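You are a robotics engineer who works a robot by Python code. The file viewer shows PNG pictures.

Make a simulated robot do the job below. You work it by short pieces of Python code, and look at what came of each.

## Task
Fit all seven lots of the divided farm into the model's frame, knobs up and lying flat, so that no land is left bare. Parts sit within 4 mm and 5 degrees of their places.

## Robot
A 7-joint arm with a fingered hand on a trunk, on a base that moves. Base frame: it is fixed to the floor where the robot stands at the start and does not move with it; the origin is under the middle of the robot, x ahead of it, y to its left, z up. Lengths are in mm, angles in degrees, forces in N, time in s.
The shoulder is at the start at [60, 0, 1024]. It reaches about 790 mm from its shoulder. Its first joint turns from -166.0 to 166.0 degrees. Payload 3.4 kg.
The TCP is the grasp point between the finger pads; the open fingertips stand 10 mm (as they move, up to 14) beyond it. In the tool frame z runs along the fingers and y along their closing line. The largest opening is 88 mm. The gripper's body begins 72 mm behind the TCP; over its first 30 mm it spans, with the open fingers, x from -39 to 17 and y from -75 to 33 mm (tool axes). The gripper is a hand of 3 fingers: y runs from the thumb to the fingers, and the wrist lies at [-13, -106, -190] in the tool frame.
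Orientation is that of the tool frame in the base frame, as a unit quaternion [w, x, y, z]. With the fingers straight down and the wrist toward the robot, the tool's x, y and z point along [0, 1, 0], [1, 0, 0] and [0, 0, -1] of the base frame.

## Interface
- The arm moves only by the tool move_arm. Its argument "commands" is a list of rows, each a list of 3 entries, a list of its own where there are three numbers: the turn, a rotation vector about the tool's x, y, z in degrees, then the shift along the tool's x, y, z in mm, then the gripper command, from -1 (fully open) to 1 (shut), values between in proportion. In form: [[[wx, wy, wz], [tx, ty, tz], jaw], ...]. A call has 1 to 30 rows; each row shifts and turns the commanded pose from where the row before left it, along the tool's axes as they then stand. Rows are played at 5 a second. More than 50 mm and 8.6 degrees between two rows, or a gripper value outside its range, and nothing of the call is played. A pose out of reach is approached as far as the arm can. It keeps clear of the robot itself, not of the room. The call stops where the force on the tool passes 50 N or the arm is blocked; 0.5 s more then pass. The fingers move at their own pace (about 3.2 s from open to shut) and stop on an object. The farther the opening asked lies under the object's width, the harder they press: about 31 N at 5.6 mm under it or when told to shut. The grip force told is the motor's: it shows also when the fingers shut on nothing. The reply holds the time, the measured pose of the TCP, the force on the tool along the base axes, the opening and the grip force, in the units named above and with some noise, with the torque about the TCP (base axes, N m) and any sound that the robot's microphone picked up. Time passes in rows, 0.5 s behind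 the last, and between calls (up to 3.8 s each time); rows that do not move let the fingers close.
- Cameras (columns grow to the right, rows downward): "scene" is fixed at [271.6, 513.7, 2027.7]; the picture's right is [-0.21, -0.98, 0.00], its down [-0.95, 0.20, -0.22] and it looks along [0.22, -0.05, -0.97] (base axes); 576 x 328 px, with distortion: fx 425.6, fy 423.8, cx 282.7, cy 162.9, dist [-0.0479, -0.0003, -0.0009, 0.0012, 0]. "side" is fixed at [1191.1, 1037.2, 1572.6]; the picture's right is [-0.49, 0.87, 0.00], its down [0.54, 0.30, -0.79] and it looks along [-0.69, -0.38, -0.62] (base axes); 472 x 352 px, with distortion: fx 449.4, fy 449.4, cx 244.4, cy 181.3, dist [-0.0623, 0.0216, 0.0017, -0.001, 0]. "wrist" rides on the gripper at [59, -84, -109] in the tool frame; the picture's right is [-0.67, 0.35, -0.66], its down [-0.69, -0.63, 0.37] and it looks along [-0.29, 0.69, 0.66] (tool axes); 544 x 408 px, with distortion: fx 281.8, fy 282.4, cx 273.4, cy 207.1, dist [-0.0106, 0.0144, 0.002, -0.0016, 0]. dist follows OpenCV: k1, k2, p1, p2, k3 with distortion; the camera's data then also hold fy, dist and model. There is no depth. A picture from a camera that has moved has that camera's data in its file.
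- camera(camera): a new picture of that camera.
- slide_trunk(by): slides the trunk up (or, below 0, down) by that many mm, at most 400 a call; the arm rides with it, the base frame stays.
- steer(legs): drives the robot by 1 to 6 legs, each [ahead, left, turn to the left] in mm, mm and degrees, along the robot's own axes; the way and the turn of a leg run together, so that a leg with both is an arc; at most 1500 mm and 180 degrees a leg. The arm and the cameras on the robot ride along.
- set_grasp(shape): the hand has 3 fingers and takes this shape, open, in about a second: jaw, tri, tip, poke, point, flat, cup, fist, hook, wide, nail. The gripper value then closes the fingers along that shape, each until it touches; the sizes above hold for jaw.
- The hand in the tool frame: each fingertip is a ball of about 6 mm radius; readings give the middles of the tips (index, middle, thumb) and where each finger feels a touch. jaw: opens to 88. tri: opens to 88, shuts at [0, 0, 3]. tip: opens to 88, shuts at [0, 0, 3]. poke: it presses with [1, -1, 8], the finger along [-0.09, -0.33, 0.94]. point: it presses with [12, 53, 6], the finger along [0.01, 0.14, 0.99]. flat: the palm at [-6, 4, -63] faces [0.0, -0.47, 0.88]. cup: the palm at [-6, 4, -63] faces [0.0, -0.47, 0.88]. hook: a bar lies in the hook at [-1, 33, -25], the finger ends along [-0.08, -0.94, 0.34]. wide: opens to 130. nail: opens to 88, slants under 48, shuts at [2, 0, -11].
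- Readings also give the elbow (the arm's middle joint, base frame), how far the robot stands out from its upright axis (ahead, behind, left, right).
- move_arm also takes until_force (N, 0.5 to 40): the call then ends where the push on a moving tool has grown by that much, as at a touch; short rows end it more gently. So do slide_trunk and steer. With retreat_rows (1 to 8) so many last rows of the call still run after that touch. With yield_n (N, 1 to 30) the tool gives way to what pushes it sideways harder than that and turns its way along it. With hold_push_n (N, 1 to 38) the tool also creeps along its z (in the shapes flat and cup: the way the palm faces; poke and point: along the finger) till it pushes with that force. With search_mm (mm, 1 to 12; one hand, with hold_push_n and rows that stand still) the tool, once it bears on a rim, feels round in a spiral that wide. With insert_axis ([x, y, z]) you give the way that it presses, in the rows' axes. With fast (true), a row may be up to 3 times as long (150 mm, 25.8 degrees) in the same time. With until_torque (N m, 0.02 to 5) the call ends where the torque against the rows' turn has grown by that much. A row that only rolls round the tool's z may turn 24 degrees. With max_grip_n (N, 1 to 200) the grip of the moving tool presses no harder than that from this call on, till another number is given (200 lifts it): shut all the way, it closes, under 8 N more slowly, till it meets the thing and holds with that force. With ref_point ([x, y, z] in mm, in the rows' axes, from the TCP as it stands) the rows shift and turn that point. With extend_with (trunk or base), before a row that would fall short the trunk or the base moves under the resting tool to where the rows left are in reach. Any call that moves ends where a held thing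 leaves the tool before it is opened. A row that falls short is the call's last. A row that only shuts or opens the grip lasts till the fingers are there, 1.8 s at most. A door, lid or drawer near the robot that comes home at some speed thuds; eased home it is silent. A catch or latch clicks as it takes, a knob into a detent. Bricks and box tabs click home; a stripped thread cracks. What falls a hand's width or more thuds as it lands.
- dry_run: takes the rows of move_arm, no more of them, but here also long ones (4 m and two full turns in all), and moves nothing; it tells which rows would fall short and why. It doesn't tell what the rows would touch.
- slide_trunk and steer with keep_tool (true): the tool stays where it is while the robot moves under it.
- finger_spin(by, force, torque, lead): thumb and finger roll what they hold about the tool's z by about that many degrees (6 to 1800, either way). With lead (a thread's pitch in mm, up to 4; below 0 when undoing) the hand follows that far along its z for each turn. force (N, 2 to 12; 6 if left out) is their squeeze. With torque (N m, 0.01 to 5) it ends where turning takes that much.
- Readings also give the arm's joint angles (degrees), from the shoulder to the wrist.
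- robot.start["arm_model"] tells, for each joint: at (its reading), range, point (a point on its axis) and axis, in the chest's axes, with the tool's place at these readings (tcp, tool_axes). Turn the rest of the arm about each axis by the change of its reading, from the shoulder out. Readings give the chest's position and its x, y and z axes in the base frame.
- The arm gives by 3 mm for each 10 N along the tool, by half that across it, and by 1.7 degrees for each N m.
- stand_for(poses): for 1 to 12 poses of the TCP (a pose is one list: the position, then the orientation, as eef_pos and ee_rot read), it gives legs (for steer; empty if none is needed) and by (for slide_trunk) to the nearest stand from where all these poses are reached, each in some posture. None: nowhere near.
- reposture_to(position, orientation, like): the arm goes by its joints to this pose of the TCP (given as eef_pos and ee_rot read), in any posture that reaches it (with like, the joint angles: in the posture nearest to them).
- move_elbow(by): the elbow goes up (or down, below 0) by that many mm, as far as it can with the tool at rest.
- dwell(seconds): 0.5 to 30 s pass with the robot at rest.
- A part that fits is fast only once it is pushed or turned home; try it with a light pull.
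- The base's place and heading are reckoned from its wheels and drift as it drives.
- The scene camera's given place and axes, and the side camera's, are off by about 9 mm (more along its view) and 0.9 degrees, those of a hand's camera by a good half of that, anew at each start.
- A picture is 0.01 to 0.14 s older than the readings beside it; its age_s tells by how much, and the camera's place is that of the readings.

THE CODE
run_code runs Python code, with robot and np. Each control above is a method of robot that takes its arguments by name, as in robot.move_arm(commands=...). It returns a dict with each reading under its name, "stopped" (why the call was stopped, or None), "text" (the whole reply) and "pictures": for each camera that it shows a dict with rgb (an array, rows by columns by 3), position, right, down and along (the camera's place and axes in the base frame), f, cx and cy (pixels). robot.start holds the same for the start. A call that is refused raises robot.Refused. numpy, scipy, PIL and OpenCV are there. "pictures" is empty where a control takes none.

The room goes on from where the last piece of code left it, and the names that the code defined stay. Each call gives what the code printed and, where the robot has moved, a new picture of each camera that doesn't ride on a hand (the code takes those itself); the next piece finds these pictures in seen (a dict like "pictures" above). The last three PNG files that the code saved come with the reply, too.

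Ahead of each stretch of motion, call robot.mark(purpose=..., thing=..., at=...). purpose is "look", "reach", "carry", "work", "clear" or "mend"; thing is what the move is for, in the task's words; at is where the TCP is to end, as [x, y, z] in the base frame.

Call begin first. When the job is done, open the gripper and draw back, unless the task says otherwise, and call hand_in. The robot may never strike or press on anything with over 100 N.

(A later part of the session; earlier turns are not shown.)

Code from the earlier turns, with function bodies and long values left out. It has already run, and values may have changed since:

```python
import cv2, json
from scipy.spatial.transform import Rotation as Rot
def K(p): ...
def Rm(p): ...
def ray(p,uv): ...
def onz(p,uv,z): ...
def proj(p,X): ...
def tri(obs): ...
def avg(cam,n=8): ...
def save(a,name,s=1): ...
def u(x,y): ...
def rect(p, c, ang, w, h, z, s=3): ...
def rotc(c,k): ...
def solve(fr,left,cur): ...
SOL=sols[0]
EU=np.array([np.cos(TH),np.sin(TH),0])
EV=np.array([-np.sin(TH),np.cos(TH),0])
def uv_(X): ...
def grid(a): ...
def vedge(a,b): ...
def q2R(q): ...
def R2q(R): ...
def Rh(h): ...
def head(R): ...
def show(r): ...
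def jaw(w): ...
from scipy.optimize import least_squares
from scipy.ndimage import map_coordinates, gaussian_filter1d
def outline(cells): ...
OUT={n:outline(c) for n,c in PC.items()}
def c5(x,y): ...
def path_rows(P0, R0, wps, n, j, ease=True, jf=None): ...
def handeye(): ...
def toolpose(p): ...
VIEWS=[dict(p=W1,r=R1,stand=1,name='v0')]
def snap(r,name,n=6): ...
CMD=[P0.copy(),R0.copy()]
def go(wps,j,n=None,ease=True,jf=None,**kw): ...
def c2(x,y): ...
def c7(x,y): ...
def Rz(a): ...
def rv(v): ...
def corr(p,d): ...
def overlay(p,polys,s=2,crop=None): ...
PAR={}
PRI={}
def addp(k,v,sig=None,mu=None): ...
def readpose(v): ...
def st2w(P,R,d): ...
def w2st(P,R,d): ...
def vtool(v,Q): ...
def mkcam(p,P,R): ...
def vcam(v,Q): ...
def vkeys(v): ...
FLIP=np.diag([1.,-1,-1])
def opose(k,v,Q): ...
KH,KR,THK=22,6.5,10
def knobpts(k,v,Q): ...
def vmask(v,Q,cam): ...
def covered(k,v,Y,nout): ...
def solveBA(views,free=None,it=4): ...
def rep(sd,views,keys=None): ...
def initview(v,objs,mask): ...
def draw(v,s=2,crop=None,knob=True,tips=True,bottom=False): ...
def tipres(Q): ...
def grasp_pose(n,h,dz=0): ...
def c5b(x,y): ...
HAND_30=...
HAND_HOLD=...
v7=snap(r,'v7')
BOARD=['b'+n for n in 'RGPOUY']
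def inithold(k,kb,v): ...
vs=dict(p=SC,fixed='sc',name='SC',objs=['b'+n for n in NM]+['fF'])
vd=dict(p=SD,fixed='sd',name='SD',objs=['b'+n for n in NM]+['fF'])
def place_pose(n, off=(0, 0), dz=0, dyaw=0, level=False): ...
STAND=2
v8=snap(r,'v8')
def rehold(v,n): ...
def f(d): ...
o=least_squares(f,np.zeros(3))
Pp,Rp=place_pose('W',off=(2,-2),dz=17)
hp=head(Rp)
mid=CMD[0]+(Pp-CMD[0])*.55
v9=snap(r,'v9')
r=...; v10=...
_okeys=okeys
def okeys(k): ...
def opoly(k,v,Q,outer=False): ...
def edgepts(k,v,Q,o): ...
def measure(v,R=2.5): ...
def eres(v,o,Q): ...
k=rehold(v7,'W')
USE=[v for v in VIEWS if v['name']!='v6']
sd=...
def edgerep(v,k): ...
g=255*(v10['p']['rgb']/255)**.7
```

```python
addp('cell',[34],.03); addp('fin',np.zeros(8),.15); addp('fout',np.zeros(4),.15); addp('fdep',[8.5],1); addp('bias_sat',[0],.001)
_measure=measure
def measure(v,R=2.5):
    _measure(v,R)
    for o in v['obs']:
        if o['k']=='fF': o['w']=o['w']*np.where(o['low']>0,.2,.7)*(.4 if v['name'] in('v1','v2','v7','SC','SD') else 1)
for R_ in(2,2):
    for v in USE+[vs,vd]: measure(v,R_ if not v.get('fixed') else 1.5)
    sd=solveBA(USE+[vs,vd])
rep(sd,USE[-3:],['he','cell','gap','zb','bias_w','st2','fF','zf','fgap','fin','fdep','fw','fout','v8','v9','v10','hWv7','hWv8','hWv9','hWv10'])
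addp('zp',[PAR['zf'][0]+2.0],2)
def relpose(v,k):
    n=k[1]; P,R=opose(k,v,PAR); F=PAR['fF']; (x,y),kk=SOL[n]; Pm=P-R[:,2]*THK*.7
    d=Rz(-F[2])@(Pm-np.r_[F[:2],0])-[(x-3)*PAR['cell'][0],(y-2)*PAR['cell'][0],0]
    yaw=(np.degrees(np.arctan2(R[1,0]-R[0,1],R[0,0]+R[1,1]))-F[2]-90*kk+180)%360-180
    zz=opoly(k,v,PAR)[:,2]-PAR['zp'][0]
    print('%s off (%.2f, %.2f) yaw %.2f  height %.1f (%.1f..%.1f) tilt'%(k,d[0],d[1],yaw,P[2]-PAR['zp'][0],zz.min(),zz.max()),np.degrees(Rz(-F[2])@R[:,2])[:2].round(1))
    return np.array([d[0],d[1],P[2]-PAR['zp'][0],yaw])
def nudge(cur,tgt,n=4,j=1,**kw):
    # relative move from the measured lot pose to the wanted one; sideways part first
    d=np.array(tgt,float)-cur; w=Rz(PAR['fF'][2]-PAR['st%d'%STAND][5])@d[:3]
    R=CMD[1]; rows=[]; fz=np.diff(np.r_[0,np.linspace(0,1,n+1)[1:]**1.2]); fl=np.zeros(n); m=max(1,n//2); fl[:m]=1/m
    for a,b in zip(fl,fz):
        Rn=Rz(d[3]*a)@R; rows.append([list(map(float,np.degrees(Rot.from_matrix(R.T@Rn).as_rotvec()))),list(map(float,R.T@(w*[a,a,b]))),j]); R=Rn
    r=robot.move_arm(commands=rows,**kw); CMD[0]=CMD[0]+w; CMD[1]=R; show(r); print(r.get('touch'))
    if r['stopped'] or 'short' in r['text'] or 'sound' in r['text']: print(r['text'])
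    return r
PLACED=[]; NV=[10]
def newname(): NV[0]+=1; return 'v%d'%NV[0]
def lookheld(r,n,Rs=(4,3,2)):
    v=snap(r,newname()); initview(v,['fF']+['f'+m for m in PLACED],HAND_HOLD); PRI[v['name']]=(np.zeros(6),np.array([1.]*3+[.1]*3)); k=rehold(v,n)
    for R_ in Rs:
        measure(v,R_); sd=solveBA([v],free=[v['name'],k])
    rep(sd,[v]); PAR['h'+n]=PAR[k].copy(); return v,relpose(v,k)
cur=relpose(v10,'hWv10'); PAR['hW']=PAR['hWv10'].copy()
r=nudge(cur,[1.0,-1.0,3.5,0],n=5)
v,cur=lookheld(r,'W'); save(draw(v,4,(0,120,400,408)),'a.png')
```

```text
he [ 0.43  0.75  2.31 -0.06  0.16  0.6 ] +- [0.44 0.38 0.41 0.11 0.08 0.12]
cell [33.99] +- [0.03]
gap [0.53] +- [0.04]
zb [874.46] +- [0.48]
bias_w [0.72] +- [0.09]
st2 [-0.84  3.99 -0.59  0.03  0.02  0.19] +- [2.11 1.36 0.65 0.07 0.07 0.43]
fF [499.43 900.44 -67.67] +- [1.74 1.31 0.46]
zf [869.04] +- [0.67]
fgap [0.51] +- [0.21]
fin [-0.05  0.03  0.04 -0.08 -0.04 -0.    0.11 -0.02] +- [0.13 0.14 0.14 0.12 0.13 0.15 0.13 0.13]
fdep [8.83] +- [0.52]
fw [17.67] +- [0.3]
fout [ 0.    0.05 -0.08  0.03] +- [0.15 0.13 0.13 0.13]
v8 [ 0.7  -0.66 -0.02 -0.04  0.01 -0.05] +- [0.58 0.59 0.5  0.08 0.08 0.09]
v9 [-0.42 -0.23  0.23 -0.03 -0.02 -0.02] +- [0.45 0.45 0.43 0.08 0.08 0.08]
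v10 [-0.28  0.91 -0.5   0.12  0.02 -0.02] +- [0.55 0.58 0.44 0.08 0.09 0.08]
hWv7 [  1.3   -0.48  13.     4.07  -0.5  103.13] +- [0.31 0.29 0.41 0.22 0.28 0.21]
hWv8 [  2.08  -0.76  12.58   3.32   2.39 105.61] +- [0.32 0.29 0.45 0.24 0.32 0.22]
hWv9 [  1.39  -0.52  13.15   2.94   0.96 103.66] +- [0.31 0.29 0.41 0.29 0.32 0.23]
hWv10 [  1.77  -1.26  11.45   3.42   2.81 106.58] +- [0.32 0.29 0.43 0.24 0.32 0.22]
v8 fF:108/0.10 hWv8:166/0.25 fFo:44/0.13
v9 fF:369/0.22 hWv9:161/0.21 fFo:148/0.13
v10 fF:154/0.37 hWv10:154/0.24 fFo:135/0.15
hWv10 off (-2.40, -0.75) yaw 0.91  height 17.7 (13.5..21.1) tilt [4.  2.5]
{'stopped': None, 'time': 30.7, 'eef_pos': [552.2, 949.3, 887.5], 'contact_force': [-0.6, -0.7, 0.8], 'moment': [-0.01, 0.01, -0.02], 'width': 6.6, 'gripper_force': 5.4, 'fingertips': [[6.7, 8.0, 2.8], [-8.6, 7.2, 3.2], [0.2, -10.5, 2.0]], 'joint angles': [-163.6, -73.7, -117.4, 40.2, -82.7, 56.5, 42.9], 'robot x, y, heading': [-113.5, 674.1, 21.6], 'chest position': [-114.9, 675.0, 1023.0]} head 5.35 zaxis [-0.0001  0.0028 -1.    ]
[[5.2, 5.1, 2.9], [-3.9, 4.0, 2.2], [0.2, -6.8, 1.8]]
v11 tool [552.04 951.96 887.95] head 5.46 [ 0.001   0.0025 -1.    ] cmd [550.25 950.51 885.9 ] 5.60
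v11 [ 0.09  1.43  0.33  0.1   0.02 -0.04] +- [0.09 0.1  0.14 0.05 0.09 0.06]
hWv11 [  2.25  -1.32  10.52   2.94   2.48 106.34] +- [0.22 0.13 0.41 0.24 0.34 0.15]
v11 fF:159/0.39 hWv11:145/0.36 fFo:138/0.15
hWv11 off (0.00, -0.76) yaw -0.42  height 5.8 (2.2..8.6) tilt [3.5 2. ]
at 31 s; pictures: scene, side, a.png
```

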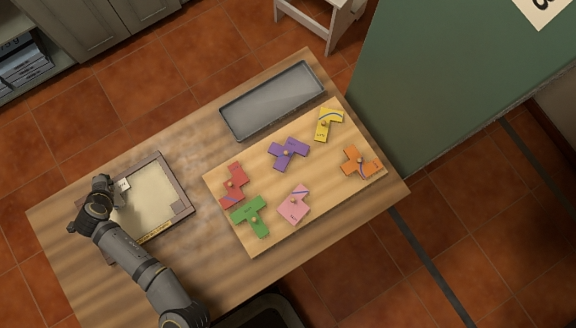

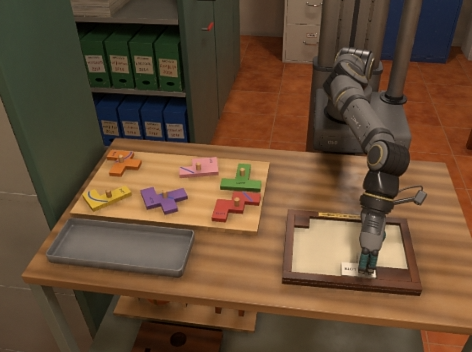

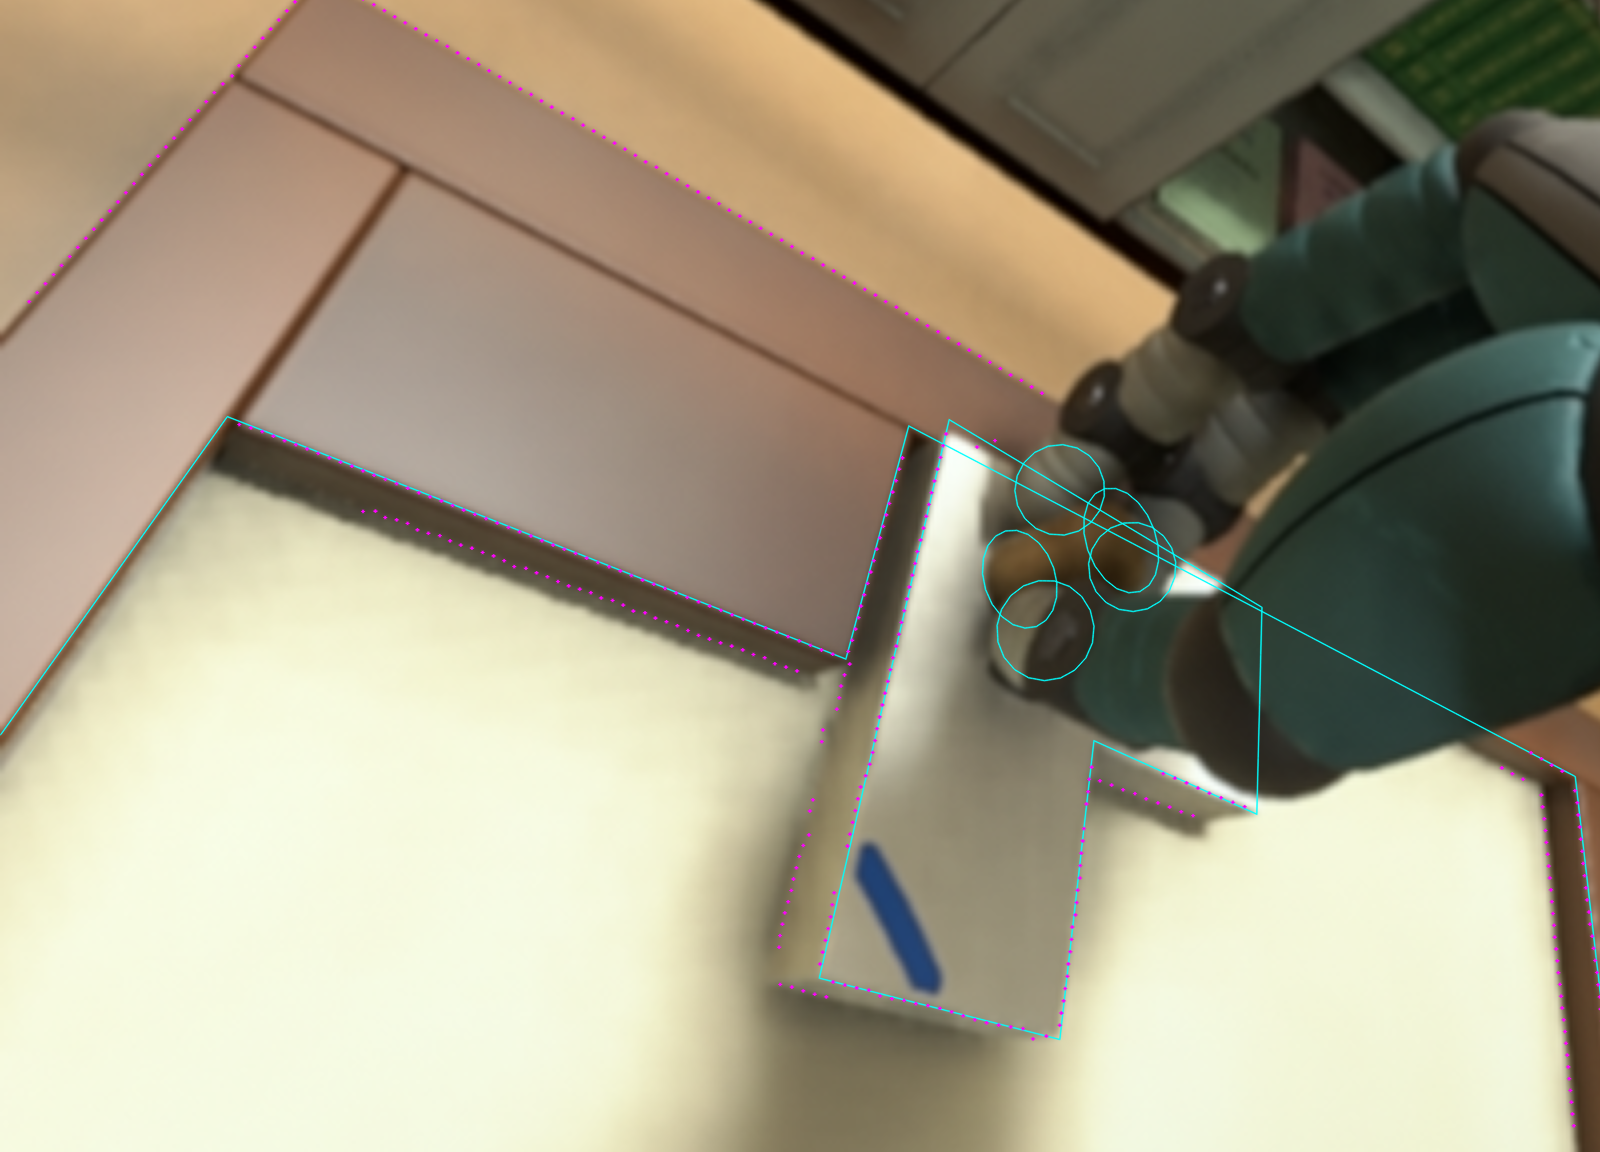

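```python
HZ={'W':13.2}
def rehold(v,n):
    k='h'+n+v['name']; q=PAR['h'+n].copy(); q[2]=HZ[n]; addp(k,q,[.8,.5,.25,3,3,4],np.r_[1.0,-.2,HZ[n],2,0,q[5]]); v['objs']=[o for o in v['objs'] if o[0]!='h']+[k]; return k
LOWW=.3
def measure(v,R=2.5):
    _measure(v,R)
    for o in v['obs']:
        if o['k']=='fF': o['w']=o['w']*np.where(o['low']>0,.2,.7)*(.4 if v['name'] in('v1','v2','v7','SC','SD') else 1)
        elif o['k'][0]=='h': o['w']=o['w']*np.where(o['low']>0,LOWW,1)
        for e in np.unique(o['e']):
            for l in(0,1):
                m=(o['e']==e)&(o['low']==l)
                if m.sum()>8: o['w'][m]*=(8/m.sum())**.3
v11=v
for LOWW in(0,.3):
  for vv in(v7,v8,v9,v10,v11):
    PAR['hW']=PAR['hW'+vv['name']].copy(); k=rehold(vv,'W')
    for R_ in(3,2,2):
        measure(vv,R_); sd=solveBA([vv],free=[vv['name'],k])
    print(LOWW,k,PAR[k].round(2),sd[k].round(2)); edgerep(vv,k)
  cur=relpose(v11,k)
save(draw(v11,6,(170,200,340,400),bottom=True),'a.png')
```

```text
0 hWv7 [  1.11  -0.24  13.31   3.56  -0.56 103.44] [0.24 0.14 0.21 0.45 0.38 0.21]
v7 hWv7  e0:44/0.03 e0L:44/0.33 e1:20/-0.03 e1L:20/0.52 e2:23/-0.01 e3:10/0.02 e3L:12/0.71 e5:4/-0.26
0 hWv8 [  1.31  -0.37  13.3    2.47   1.92 105.62] [0.24 0.14 0.23 0.51 0.37 0.2 ]
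v8 hWv8  e0:44/-0.10 e0L:45/0.84 e1:19/-0.02 e1L:10/0.37 e2:23/-0.02 e3:9/0.06 e3L:5/-0.66 e5:4/-0.50
0 hWv9 [  1.04  -0.36  13.3    2.09   0.74 103.78] [0.24 0.15 0.22 0.56 0.46 0.24]
v9 hWv9  e0:45/-0.02 e0L:43/0.50 e1:19/0.04 e1L:19/0.10 e2:13/-0.05 e3:11/0.07 e3L:11/0.73 e5:3/-0.15
0 hWv10 [  0.57  -0.54  13.28   2.17   1.49 107.01] [0.2  0.25 0.23 0.81 0.4  0.43]
v10 hWv10  e0:38/-0.03 e0L:45/1.00 e2:22/-0.03 e3:8/-0.03 e3L:10/0.94 e5:3/-0.16
0 hWv11 [  0.43  -0.37  13.24   1.31   0.07 106.49] [0.2  0.25 0.23 0.82 0.45 0.42]
v11 hWv11  e0:42/-0.04 e0L:37/1.44 e2:22/0.01 e3:9/-0.01 e3L:10/0.70 e5:3/-0.09
hWv11 off (2.33, -0.23) yaw -0.27  height 3.0 (2.1..4.2) tilt [0.7 1.1]
0.3 hWv7 [  1.18  -0.29  13.29   3.71  -0.56 103.43] [0.21 0.13 0.21 0.41 0.37 0.2 ]
v7 hWv7  e0:42/0.03 e0L:44/0.25 e1:20/-0.04 e1L:20/0.44 e2:23/-0.00 e3:10/-0.01 e3L:12/0.63 e5:4/-0.17
0.3 hWv8 [  1.31  -0.36  13.28   2.44   1.95 105.62] [0.24 0.14 0.23 0.5  0.37 0.2 ]
v8 hWv8  e0:45/-0.12 e0L:45/0.86 e1:19/-0.02 e1L:6/0.38 e2:23/-0.01 e3:9/0.06 e3L:5/-0.64 e5:4/-0.51
0.3 hWv9 [  1.14  -0.42  13.28   2.32   0.76 103.78] [0.22 0.14 0.21 0.51 0.45 0.23]
v9 hWv9  e0:44/-0.00 e0L:42/0.37 e1:19/0.06 e1L:19/0.01 e2:13/-0.03 e3:10/0.05 e3L:11/0.64 e5:3/-0.08
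0.3 hWv10 [  0.6   -0.53  13.27   2.29   1.5  106.97] [0.19 0.14 0.21 0.45 0.4  0.23]
v10 hWv10  e0:39/-0.05 e0L:45/0.97 e1:2/-0.00 e2:22/-0.03 e3:9/-0.04 e3L:10/0.90 e5:3/-0.18
0.3 hWv11 [  0.44  -0.37  13.25   1.38   0.07 106.48] [0.2  0.24 0.23 0.79 0.45 0.41]
v11 hWv11  e0:42/-0.06 e0L:37/1.42 e2:22/0.00 e3:9/-0.05 e3L:10/0.66 e5:4/-0.13
hWv11 off (2.32, -0.24) yaw -0.28  height 3.0 (2.0..4.3) tilt [0.7 1.2]
at 31 s; pictures: a.png
```

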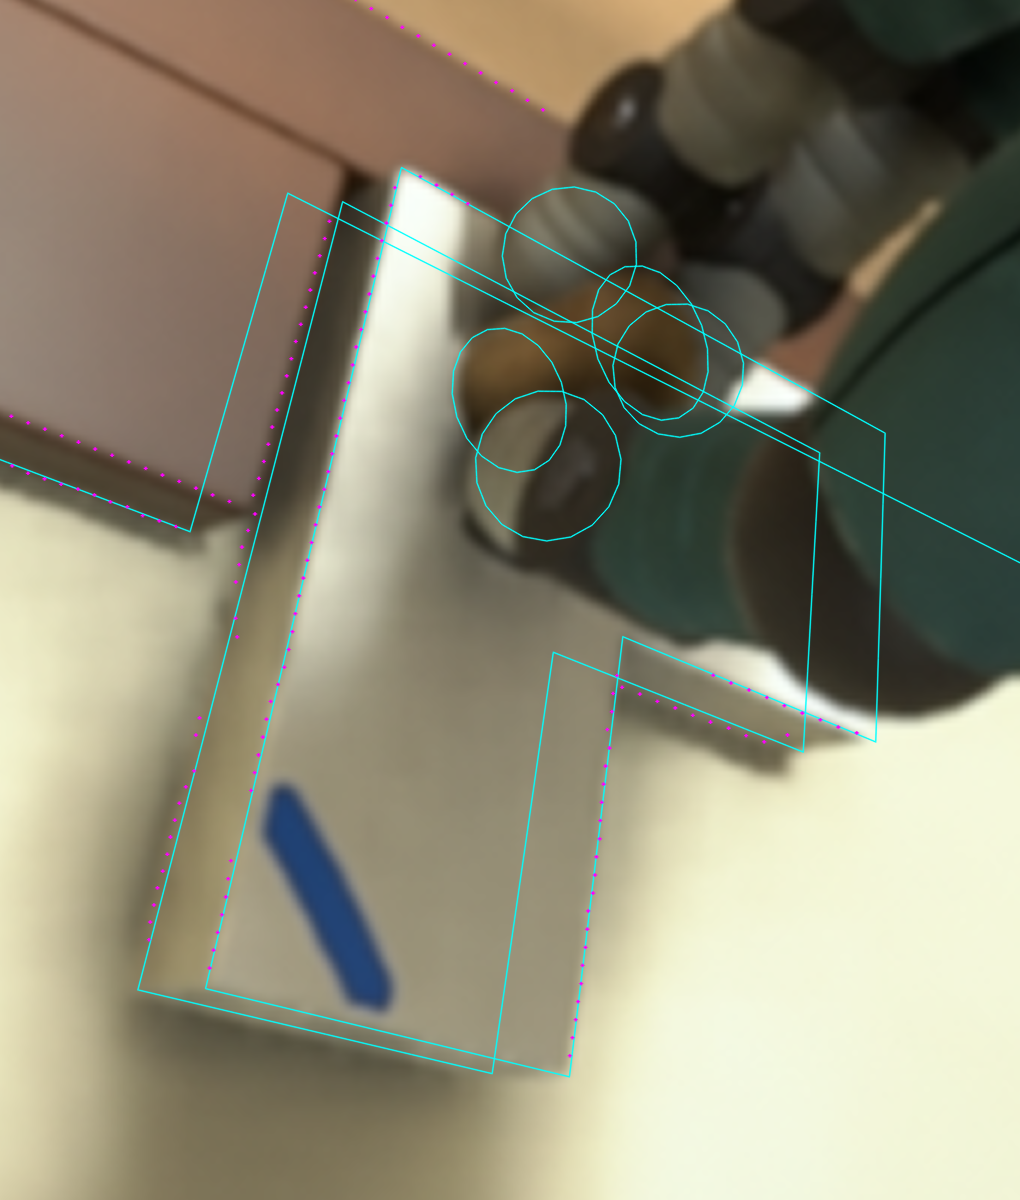

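```python
THK=11; LOWW=.5
for vv in(v7,v8,v9,v10,v11):
    PAR['hW']=PAR['hW'+vv['name']].copy(); PAR['hW'][3]=2.6; k=rehold(vv,'W')
    for R_ in(3,2.5,2):
        measure(vv,R_); sd=solveBA([vv],free=[vv['name'],k])
    print(LOWW,k,PAR[k].round(2),sd[k].round(2)); edgerep(vv,k)
cur=relpose(v11,k); PAR['hW']=PAR[k].copy()
r=nudge(cur,[-0.9,0.9,-0.3,0],n=4)
v,cur=lookheld(r,'W'); edgerep(v,'hW'+v['name']); save(draw(v,4,(0,120,400,408)),'a.png'); save(v['p']['rgb'][190:400,150:340],'b.png',6)
```

```text
0.5 hWv7 [  0.91  -0.14  13.33   3.23  -0.6  103.37] [0.2  0.11 0.21 0.37 0.38 0.19]
v7 hWv7  e0:44/0.03 e0L:44/-0.33 e1:20/-0.06 e1L:20/0.14 e2:22/-0.09 e3:10/0.01 e3L:11/0.06 e5:3/-0.32
0.5 hWv8 [  1.21  -0.32  13.28   2.28   1.99 105.6 ] [0.19 0.11 0.23 0.4  0.36 0.19]
v8 hWv8  e0:45/-0.09 e0L:45/0.01 e1:19/-0.02 e1L:17/0.01 e2:23/-0.03 e3:9/0.05 e3L:6/0.72 e5:4/-0.60
0.5 hWv9 [  0.91  -0.28  13.34   1.85   0.76 103.75] [0.19 0.11 0.21 0.43 0.45 0.21]
v9 hWv9  e0:45/-0.01 e0L:44/-0.31 e1:19/0.06 e1L:19/-0.16 e2:13/-0.07 e3:11/0.06 e3L:11/0.10 e5:3/-0.24
0.5 hWv10 [  0.58  -0.56  13.27   2.26   1.49 106.97] [0.16 0.11 0.21 0.37 0.38 0.2 ]
v10 hWv10  e0:38/-0.04 e0L:45/0.00 e1:14/0.15 e2:22/-0.04 e3:9/-0.09 e3L:8/0.22 e5:3/-0.14
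0.5 hWv11 [  0.48  -0.37  13.24   1.48   0.14 106.49] [0.18 0.11 0.2  0.41 0.44 0.22]
v11 hWv11  e0:42/-0.10 e0L:37/0.53 e1:14/0.02 e2:22/-0.01 e3:9/-0.04 e3L:9/-0.06 e5:4/-0.14
hWv11 off (2.26, -0.26) yaw -0.27  height 3.0 (1.9..4.4) tilt [0.8 1.3]
{'stopped': None, 'time': 31.5, 'eef_pos': [551.0, 951.6, 885.5], 'contact_force': [-1.7, -1.6, 2.5], 'moment': [-0.01, -0.02, 0.02], 'width': 7.2, 'gripper_force': 5.2, 'fingertips': [[6.7, 8.0, 2.8], [-8.6, 7.2, 3.2], [-1.0, -10.8, 2.4]], 'joint angles': [-163.9, -74.0, -117.4, 39.9, -82.8, 56.3, 42.5], 'robot x, y, heading': [-113.6, 674.1, 21.6], 'chest position': [-115.2, 674.7, 1023.0]} head 5.91 zaxis [-0.0001  0.0028 -1.    ]
[[4.0, 5.2, 3.4], [-4.5, 3.8, 3.0], [0.3, -7.5, 2.1]]
v12 tool [551.93 952.35 884.86] head 5.81 [ 0.0006  0.001  -1.    ] cmd [550.13 953.87 882.57] 5.87
v12 [ 0.43  1.7   0.79  0.07  0.01 -0.02] +- [0.13 0.13 0.2  0.07 0.1  0.07]
hWv12 [ -0.15  -0.08  13.14   0.43  -0.57 105.99] +- [0.18 0.24 0.23 0.75 0.45 0.39]
v12 fF:160/0.39 hWv12:110/0.25 fFo:140/0.17
hWv12 off (0.41, 0.09) yaw -0.30  height 1.6 (1.4..2.1) tilt [-0.2  0.5]
v12 hWv12  e0:45/-0.11 e0L:24/0.21 e2:21/0.05 e3:8/-0.02 e3L:9/-0.23 e5:3/-0.08
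at 32 s; pictures: scene, side, a.png, b.png
```

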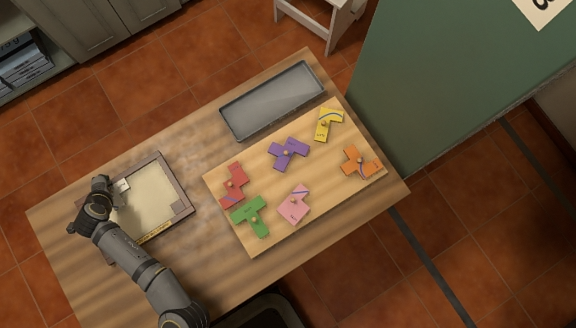

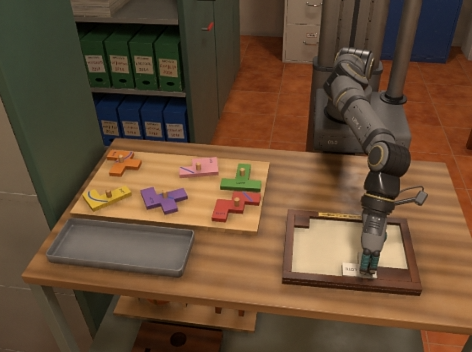

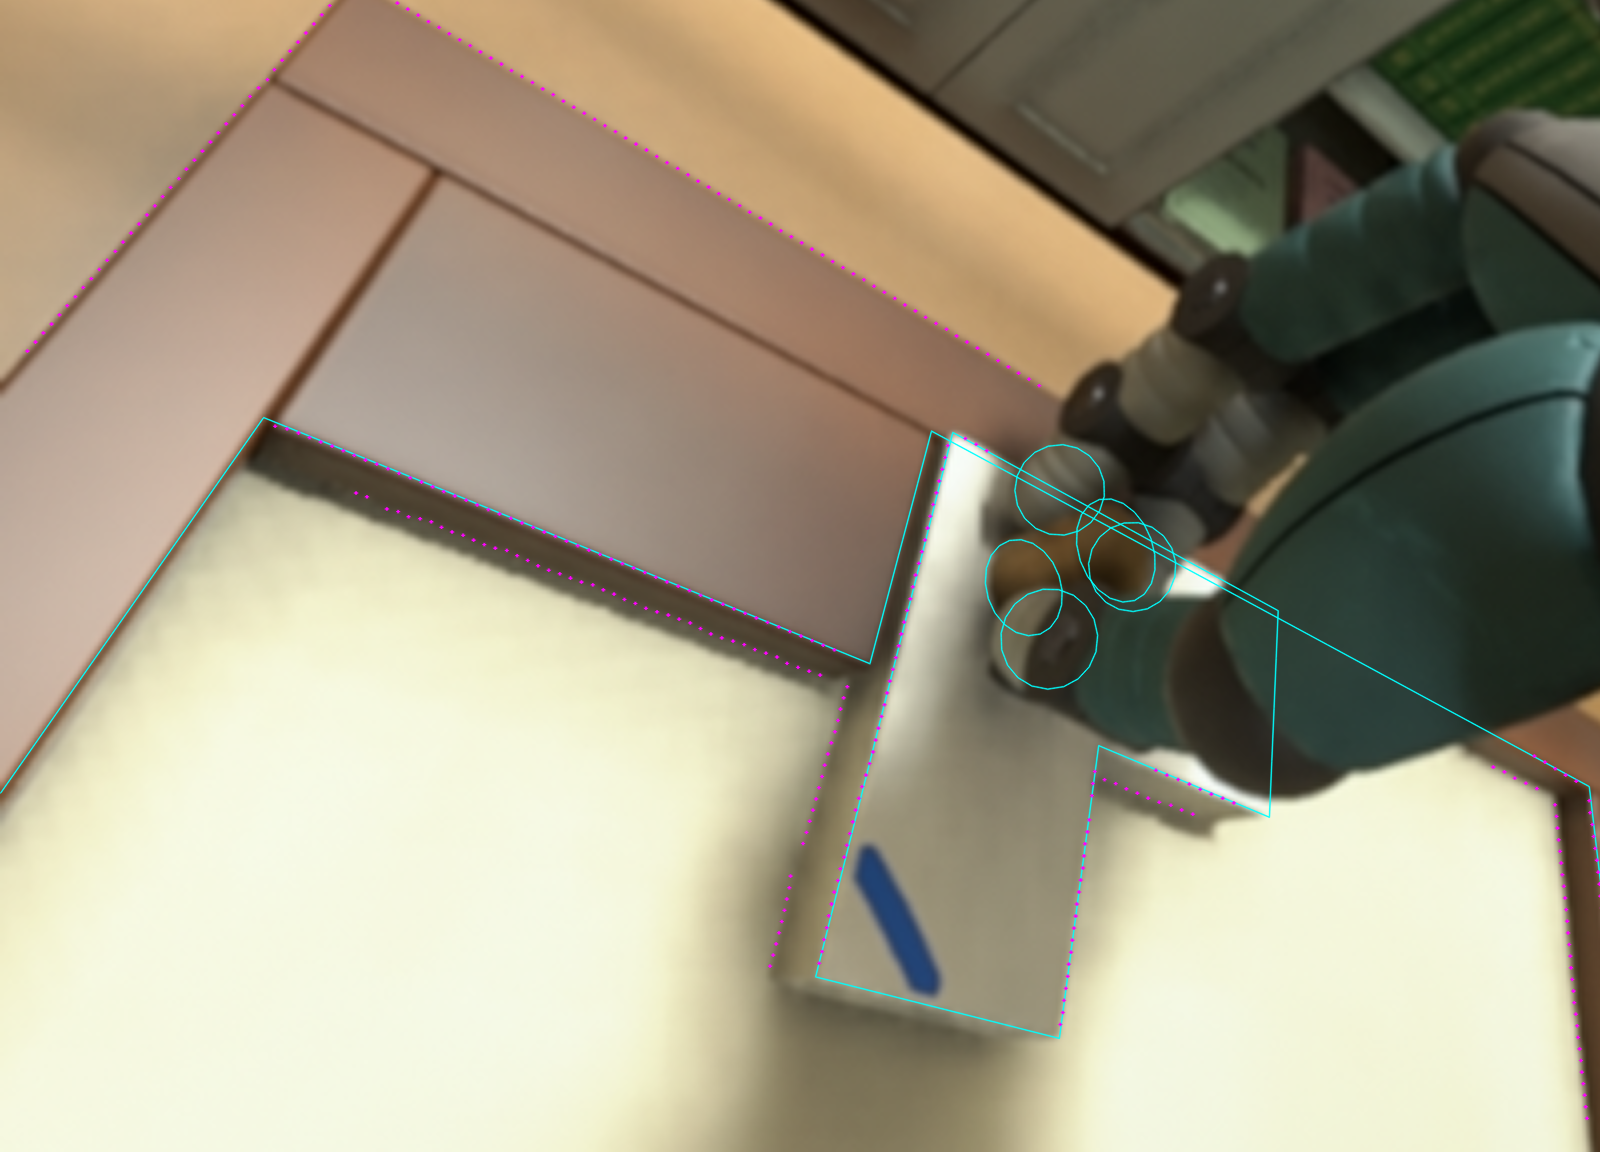

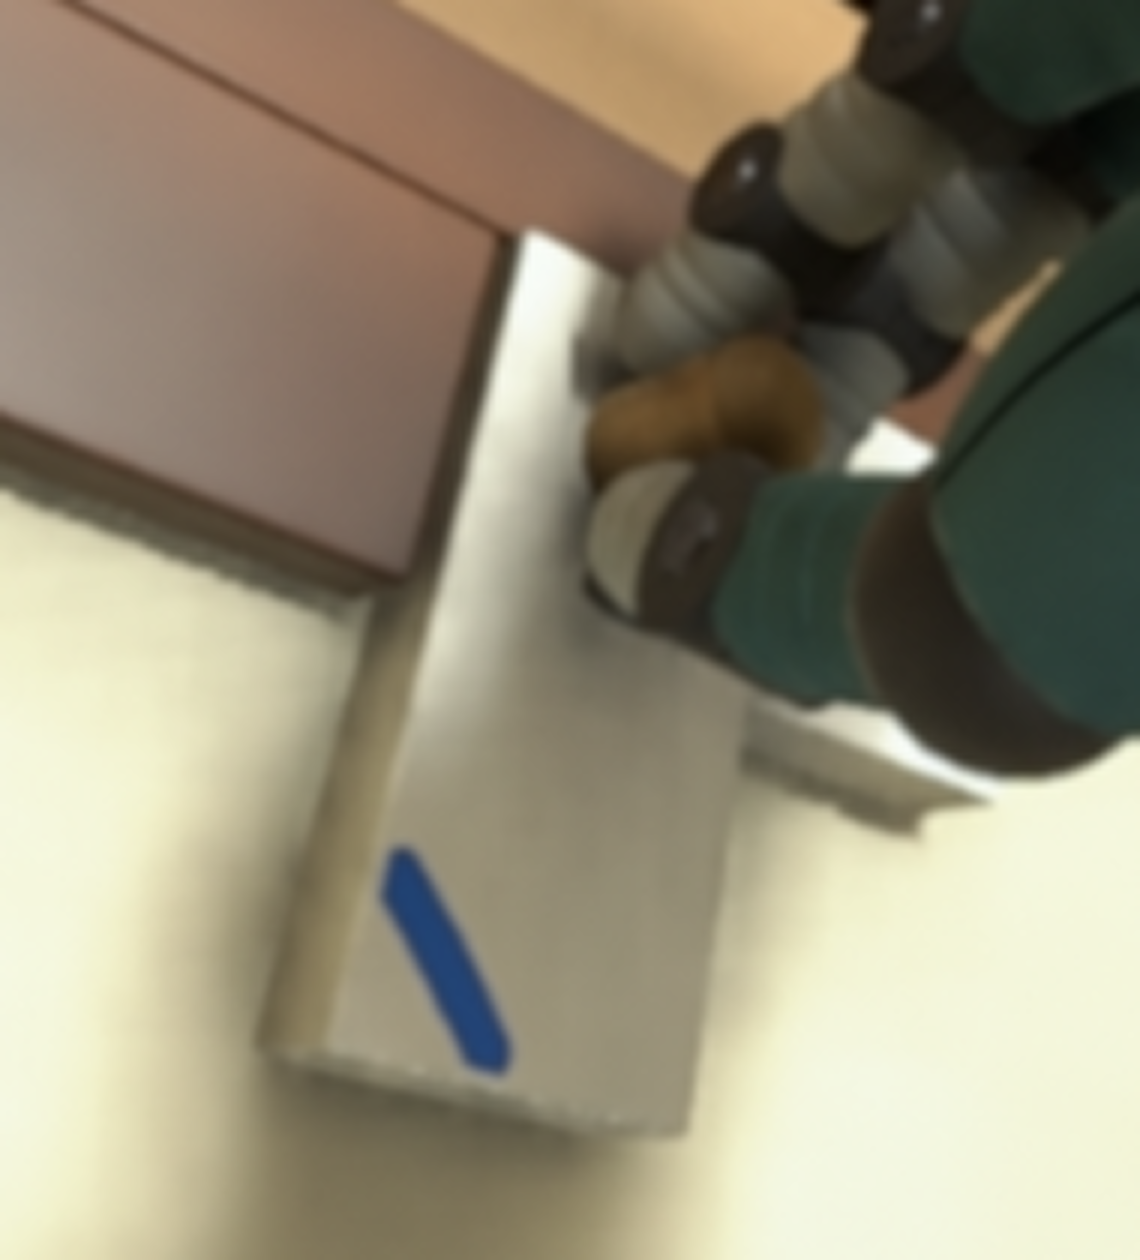

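```python
v12=v; addp('zp',[PAR['zp'][0]+1.5],1.5)
AM=robot.start['arm_model']
def fk(q,pts=False):
    R=np.eye(3);t=np.zeros(3);L=[]
    for i in range(7):
        a=np.array(AM['axis'][i]);p=np.array(AM['point'][i]); L.append(R@p+t); Ri=rv(a/np.linalg.norm(a)*(q[i]-AM['at'][i])); t=t+R@(p-Ri@p); R=R@Ri
    out=(R@AM['tcp']+t,R@np.array(AM['tool_axes']).T)
    return out+(np.array(L),) if pts else out
def ik(P,R,q0,w=.02):
    rg=np.array(AM['range'])
    def f(q): p,Rr=fk(q); return np.r_[p-P,3*np.degrees(Rot.from_matrix(Rr@R.T).as_rotvec()),w*(q-q0)]
    o=least_squares(f,np.clip(q0,rg[:,0]+.1,rg[:,1]-.1),bounds=(rg[:,0],rg[:,1])); return o.x,np.linalg.norm(o.fun[:6])
def tochest(P,R,r): A=np.array(r['chest axes']); return A@(P-np.array(r['chest position'])),A@R
def UV(u_,v_,z): return EU*u_+EV*v_+[0,0,z]
robot.mark(purpose='clear',thing='white lot',at=list((CMD[0]+[0,0,30]).round(1)))
r=robot.move_arm(commands=[[[0,0,0],[0,0,0],jaw(30)]]); show(r)
Pb=UV(650,690,985)
r=go([(CMD[0]+[0,0,25],6),(CMD[0]+[-25,-10,60],6),(Pb,12)],jaw(30))
PLACED.append('W')
def lookopen(r,objs,free=(),Rs=(4,3,2)):
    v=snap(r,newname()); initview(v,objs,HAND_30); PRI[v['name']]=(np.zeros(6),np.array([.8]*3+[.1]*3))
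    for R_ in Rs:
        measure(v,R_); sd=solveBA([v],free=[v['name']]+list(free))
    rep(sd,[v]); USE.append(v); return v
v=lookopen(r,['fF','fW'],['fW']); save(draw(v,3),'a.png')
q0=np.array(r['joint angles']); print(fk(q0)[0],tochest(np.array(r['eef_pos']),q2R(r['ee_rot']),r)[0])
for tgt in[(620,490,985),(650,490,985),(600,540,985)]:
    Pc,Rc=tochest(UV(*tgt),Rh(-5),r); q1,e=ik(Pc,Rc,np.array([25,5,0,105,0,35,0.])); print(q1.round(),e)
    T=np.array([fk(q0+(q1-q0)*t)[0] for t in np.linspace(0,1,9)]); print(T.round().T)
```

```text
{'stopped': None, 'time': 33.3, 'eef_pos': [551.4, 952.9, 883.1], 'contact_force': [0.4, -0.2, 0.3], 'moment': [0.0, 0.01, -0.01], 'width': 32.0, 'gripper_force': 0.1, 'fingertips': [[7.3, 20.1, 2.7], [-7.3, 20.9, 3.9], [-0.2, -22.6, 2.5]], 'joint angles': [-164.0, -74.1, -117.5, 40.0, -82.9, 56.2, 42.6], 'robot x, y, heading': [-113.6, 674.1, 21.6], 'chest position': [-115.1, 674.9, 1023.0]} head 5.91 zaxis [-0.0001  0.0028 -1.    ]
{'stopped': None, 'time': 35.2, 'eef_pos': [371.2, 871.7, 982.6], 'contact_force': [0.1, 0.3, -0.5], 'moment': [-0.01, -0.03, -0.02], 'width': 32.0, 'gripper_force': 0.1, 'fingertips': [[7.3, 20.1, 2.7], [-7.6, 21.3, 2.1], [1.3, -22.1, 2.4]], 'joint angles': [-110.7, -45.1, -86.3, 109.8, -78.2, 55.6, 59.9], 'robot x, y, heading': [-113.6, 674.1, 21.6], 'chest position': [-115.3, 674.7, 1023.5]} head 12.02 zaxis [ 0.0025  0.0031 -1.    ]
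v13 tool [369.23 870.66 983.67] head 11.99 [ 0.002   0.0045 -1.    ] cmd [370.24 872.65 985.  ] 12.00
fW [ 0.11 -0.18  0.19] +- [0.41 0.33 0.51]
v13 [ 0.04  0.2   0.51  0.05 -0.01 -0.05] +- [0.29 0.31 0.5  0.09 0.08 0.08]
v13 fF:112/0.12 fW:24/0.08 fFo:104/0.15
[525.07042766   5.22459312 -41.51707214] [524.80862   5.89542 -41.00655]
[ 25.   8.  -1. 108.  -1.  28.   2.] 0.0022295887729351024
[[ 525.  515.  499.  487.  482.  485.  491.  493.  490.]
 [   5.  -39.  -68.  -85.  -97. -111. -132. -160. -192.]
 [ -42.   21.   68.   94.   98.   82.   50.    7.  -39.]]
[ 23.  13.  -1. 100.  -3.  29.   5.] 0.0033850217682805292
[[ 525.  518.  505.  495.  495.  502.  513.  520.  520.]
 [   5.  -41.  -70.  -86.  -96. -108. -129. -158. -193.]
 [ -42.   27.   78.  108.  113.   95.   59.   12.  -39.]]
[ 22.   0.   3. 117. -10.  27.  15.] 0.01246176930247989
[[ 525.  513.  496.  482.  474.  473.  475.  475.  471.]
 [   5.  -32.  -56.  -70.  -78.  -87. -101. -120. -142.]
 [ -42.   17.   61.   85.   90.   75.   45.    5.  -39.]]
at 35 s; pictures: scene, side, a.png
```

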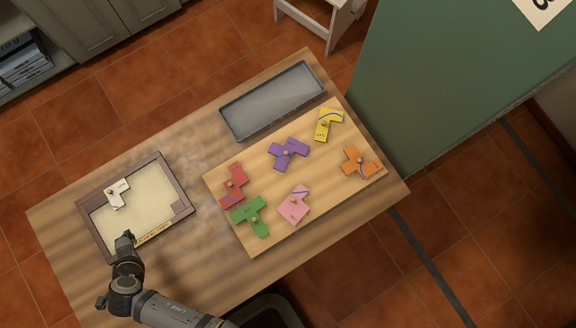

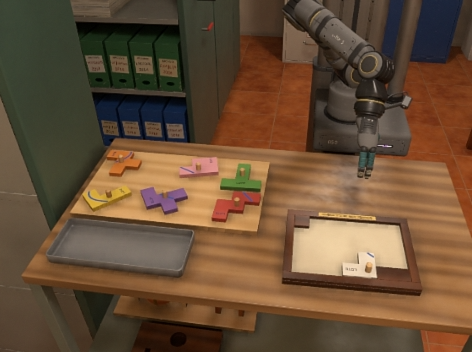

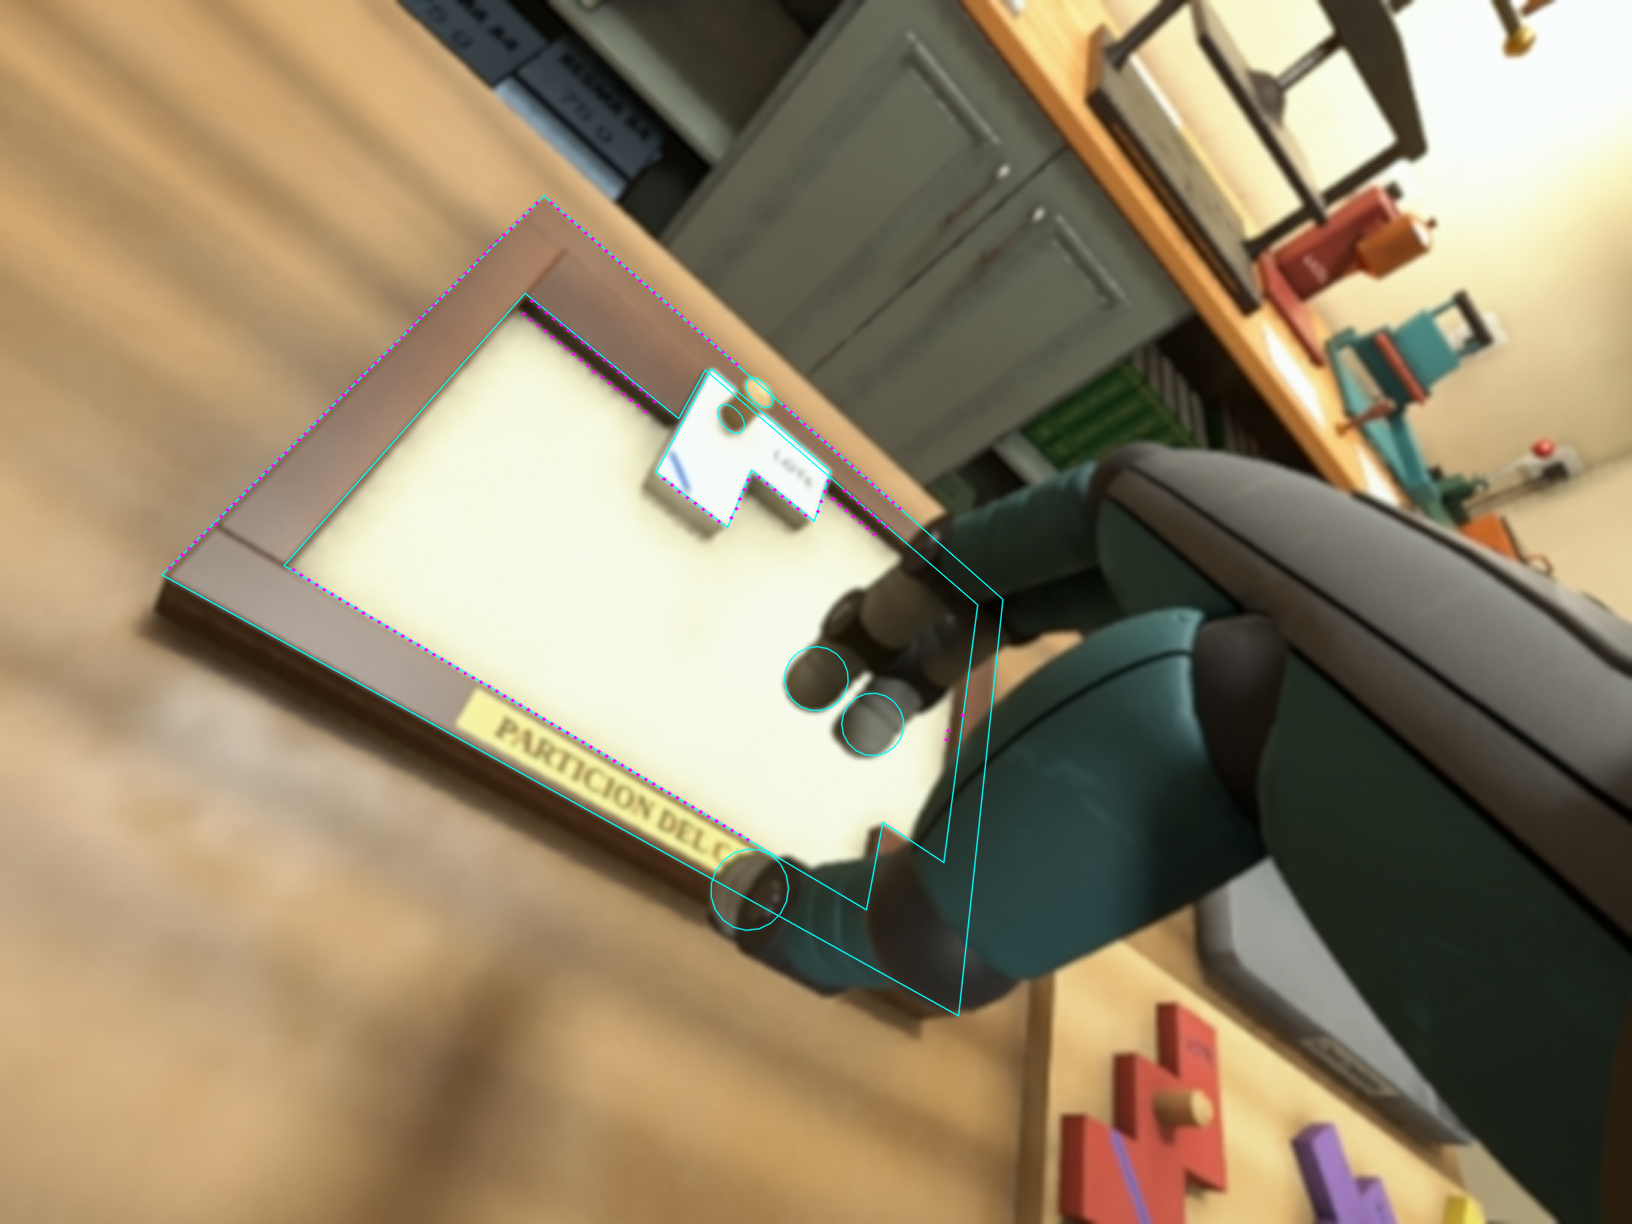

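```python
v['objs'].append('bR'); measure(v,4)
for R_ in(2.5,2):
    for x in USE: measure(x,R_)
    sd=solveBA(USE+[vs,vd])
rep(sd,[v],['he','zb','st2','fF','zf','zp','fgap','fdep','fw','fW'])
def wd(P,h,sh): return np.linalg.norm(P+Rh(h)@[-13,-106,-190]-sh)
for vb in(440,460,480,500,520):
    sh=UV(127+4+60,vb,1023); out=[]
    for n in 'YGROUP':
        A=w2st(np.r_[PAR['b'+n][:2],920],np.eye(3),PAR['st2'])[0]; B=w2st(np.r_[opose('f'+n,None,PAR)[0][:2],920],np.eye(3),PAR['st2'])[0]
        t=((PAR['fF'][2]+90*SOL[n][1]-PAR['b'+n][2])+170)%360-170
        best=min((max(wd(A,h,sh),wd(B,h+t,sh)),h) for h in range(-130,140,2)); out.append('%s %d (%d->%d)'%(n,best[0],best[1],best[1]+t))
    print(vb,out)
```

```text
he [ 1.16  0.64  1.78 -0.11  0.2   0.65] +- [0.46 0.33 0.32 0.11 0.08 0.11]
zb [874.97] +- [0.38]
st2 [-0.35  3.22 -0.18  0.03  0.01  0.06] +- [1.54 1.05 0.57 0.07 0.07 0.19]
fF [500.13 899.82 -67.85] +- [1.69 1.01 0.25]
zf [869.81] +- [0.53]
zp [873.1] +- [0.84]
fgap [0.58] +- [0.21]
fdep [8.74] +- [0.65]
fw [17.75] +- [0.31]
fW [0.21 0.05 0.24] +- [0.49 0.8  0.51]
v13 fF:112/0.12 fW:24/0.09 bR:60/0.12 fFo:104/0.14
440 ['Y 572 (-2->43)', 'G 528 (-130->49)', 'R 564 (32->33)', 'O 500 (-56->35)', 'U 557 (80->-40)', 'P 539 (130->25)']
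460 ['Y 562 (-4->41)', 'G 519 (-130->49)', 'R 557 (30->31)', 'O 493 (-58->33)', 'U 558 (76->-44)', 'P 536 (128->23)']
480 ['Y 553 (-6->39)', 'G 512 (-130->49)', 'R 551 (28->29)', 'O 487 (-60->31)', 'U 559 (70->-50)', 'P 533 (126->21)']
500 ['Y 555 (-24->21)', 'G 505 (-130->49)', 'R 546 (28->29)', 'O 481 (-60->31)', 'U 563 (64->-56)', 'P 530 (124->19)']
520 ['Y 567 (-26->19)', 'G 498 (-130->49)', 'R 541 (26->27)', 'O 484 (-42->49)', 'U 565 (60->-60)', 'P 530 (114->9)']
at 35 s; pictures: none, as the robot has not moved
```

```python
Pg=grasp_pose('Y',-18)
robot.mark(purpose='reach',thing='yellow lot',at=list(Pg.round(1)))
Pt=UV(630,520,985); Pc,Rc=tochest(Pt,Rh(-5),r); q1,e=ik(Pc,Rc,np.array([15,5,-5,105,0,35,0.])); print(q1.round())
r=robot.reposture_to(position=list(map(float,Pt)),orientation=list(map(float,R2q(Rh(-5)))),like=list(map(float,q1))); show(r); print(r['elbow'])
if not r['stopped']:
    r=robot.steer(legs=[[0,-187,0]]); show(r); print(uv_(np.r_[r['robot x, y, heading'][:2],0]))
    STAND=3; addp('st3',PAR['st2'],[10,10,1,.1,.1,1.5])
    CMD[0]=np.array(r['eef_pos']); CMD[1]=Rh(head(q2R(r['ee_rot'])))
    v=snap(r,newname()); initview(v,BOARD,HAND_30); save(draw(v,2),'a.png')
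```

```text
[ 13.   7.  -7. 108.  -6.  28.  10.]
{'stopped': None, 'time': 38.7, 'eef_pos': [409.8, 707.0, 984.5], 'contact_force': [-0.7, -0.3, 0.0], 'moment': [0.02, -0.01, -0.02], 'width': 32.0, 'gripper_force': 0.0, 'fingertips': [[7.3, 20.1, 2.7], [-7.6, 21.3, 2.1], [1.3, -22.1, 2.4]], 'joint angles': [10.7, 7.7, -10.3, 107.9, -4.6, 27.7, 9.0], 'robot x, y, heading': [-113.5, 674.1, 21.6], 'chest position': [-115.4, 674.6, 1023.0]} head -4.62 zaxis [-0.0001 -0.0028 -1.    ]
[7.9, 702.3, 1277.9]
{'stopped': None, 'time': 40.3, 'eef_pos': [478.2, 534.3, 985.4], 'contact_force': [-0.4, -0.5, 0.2], 'moment': [0.01, 0.01, 0.0], 'width': 32.0, 'gripper_force': 0.1, 'fingertips': [[7.3, 20.1, 2.7], [-7.6, 21.3, 2.1], [1.3, -22.1, 2.4]], 'joint angles': [10.6, 7.7, -10.5, 107.9, -4.9, 27.8, 9.6], 'robot x, y, heading': [-49.2, 498.3, 21.5], 'chest position': [-47.6, 500.9, 1023.3]} head -5.19 zaxis [-0.0015 -0.0013 -1.    ]
[[127. 484.   0.]]
v14 tool [477.   534.72 986.45] head -5.16 [ 0.0015 -0.0003 -1.    ] cmd [478.2 534.3 985.4] -5.19
at 40 s; pictures: scene, side, a.png
```

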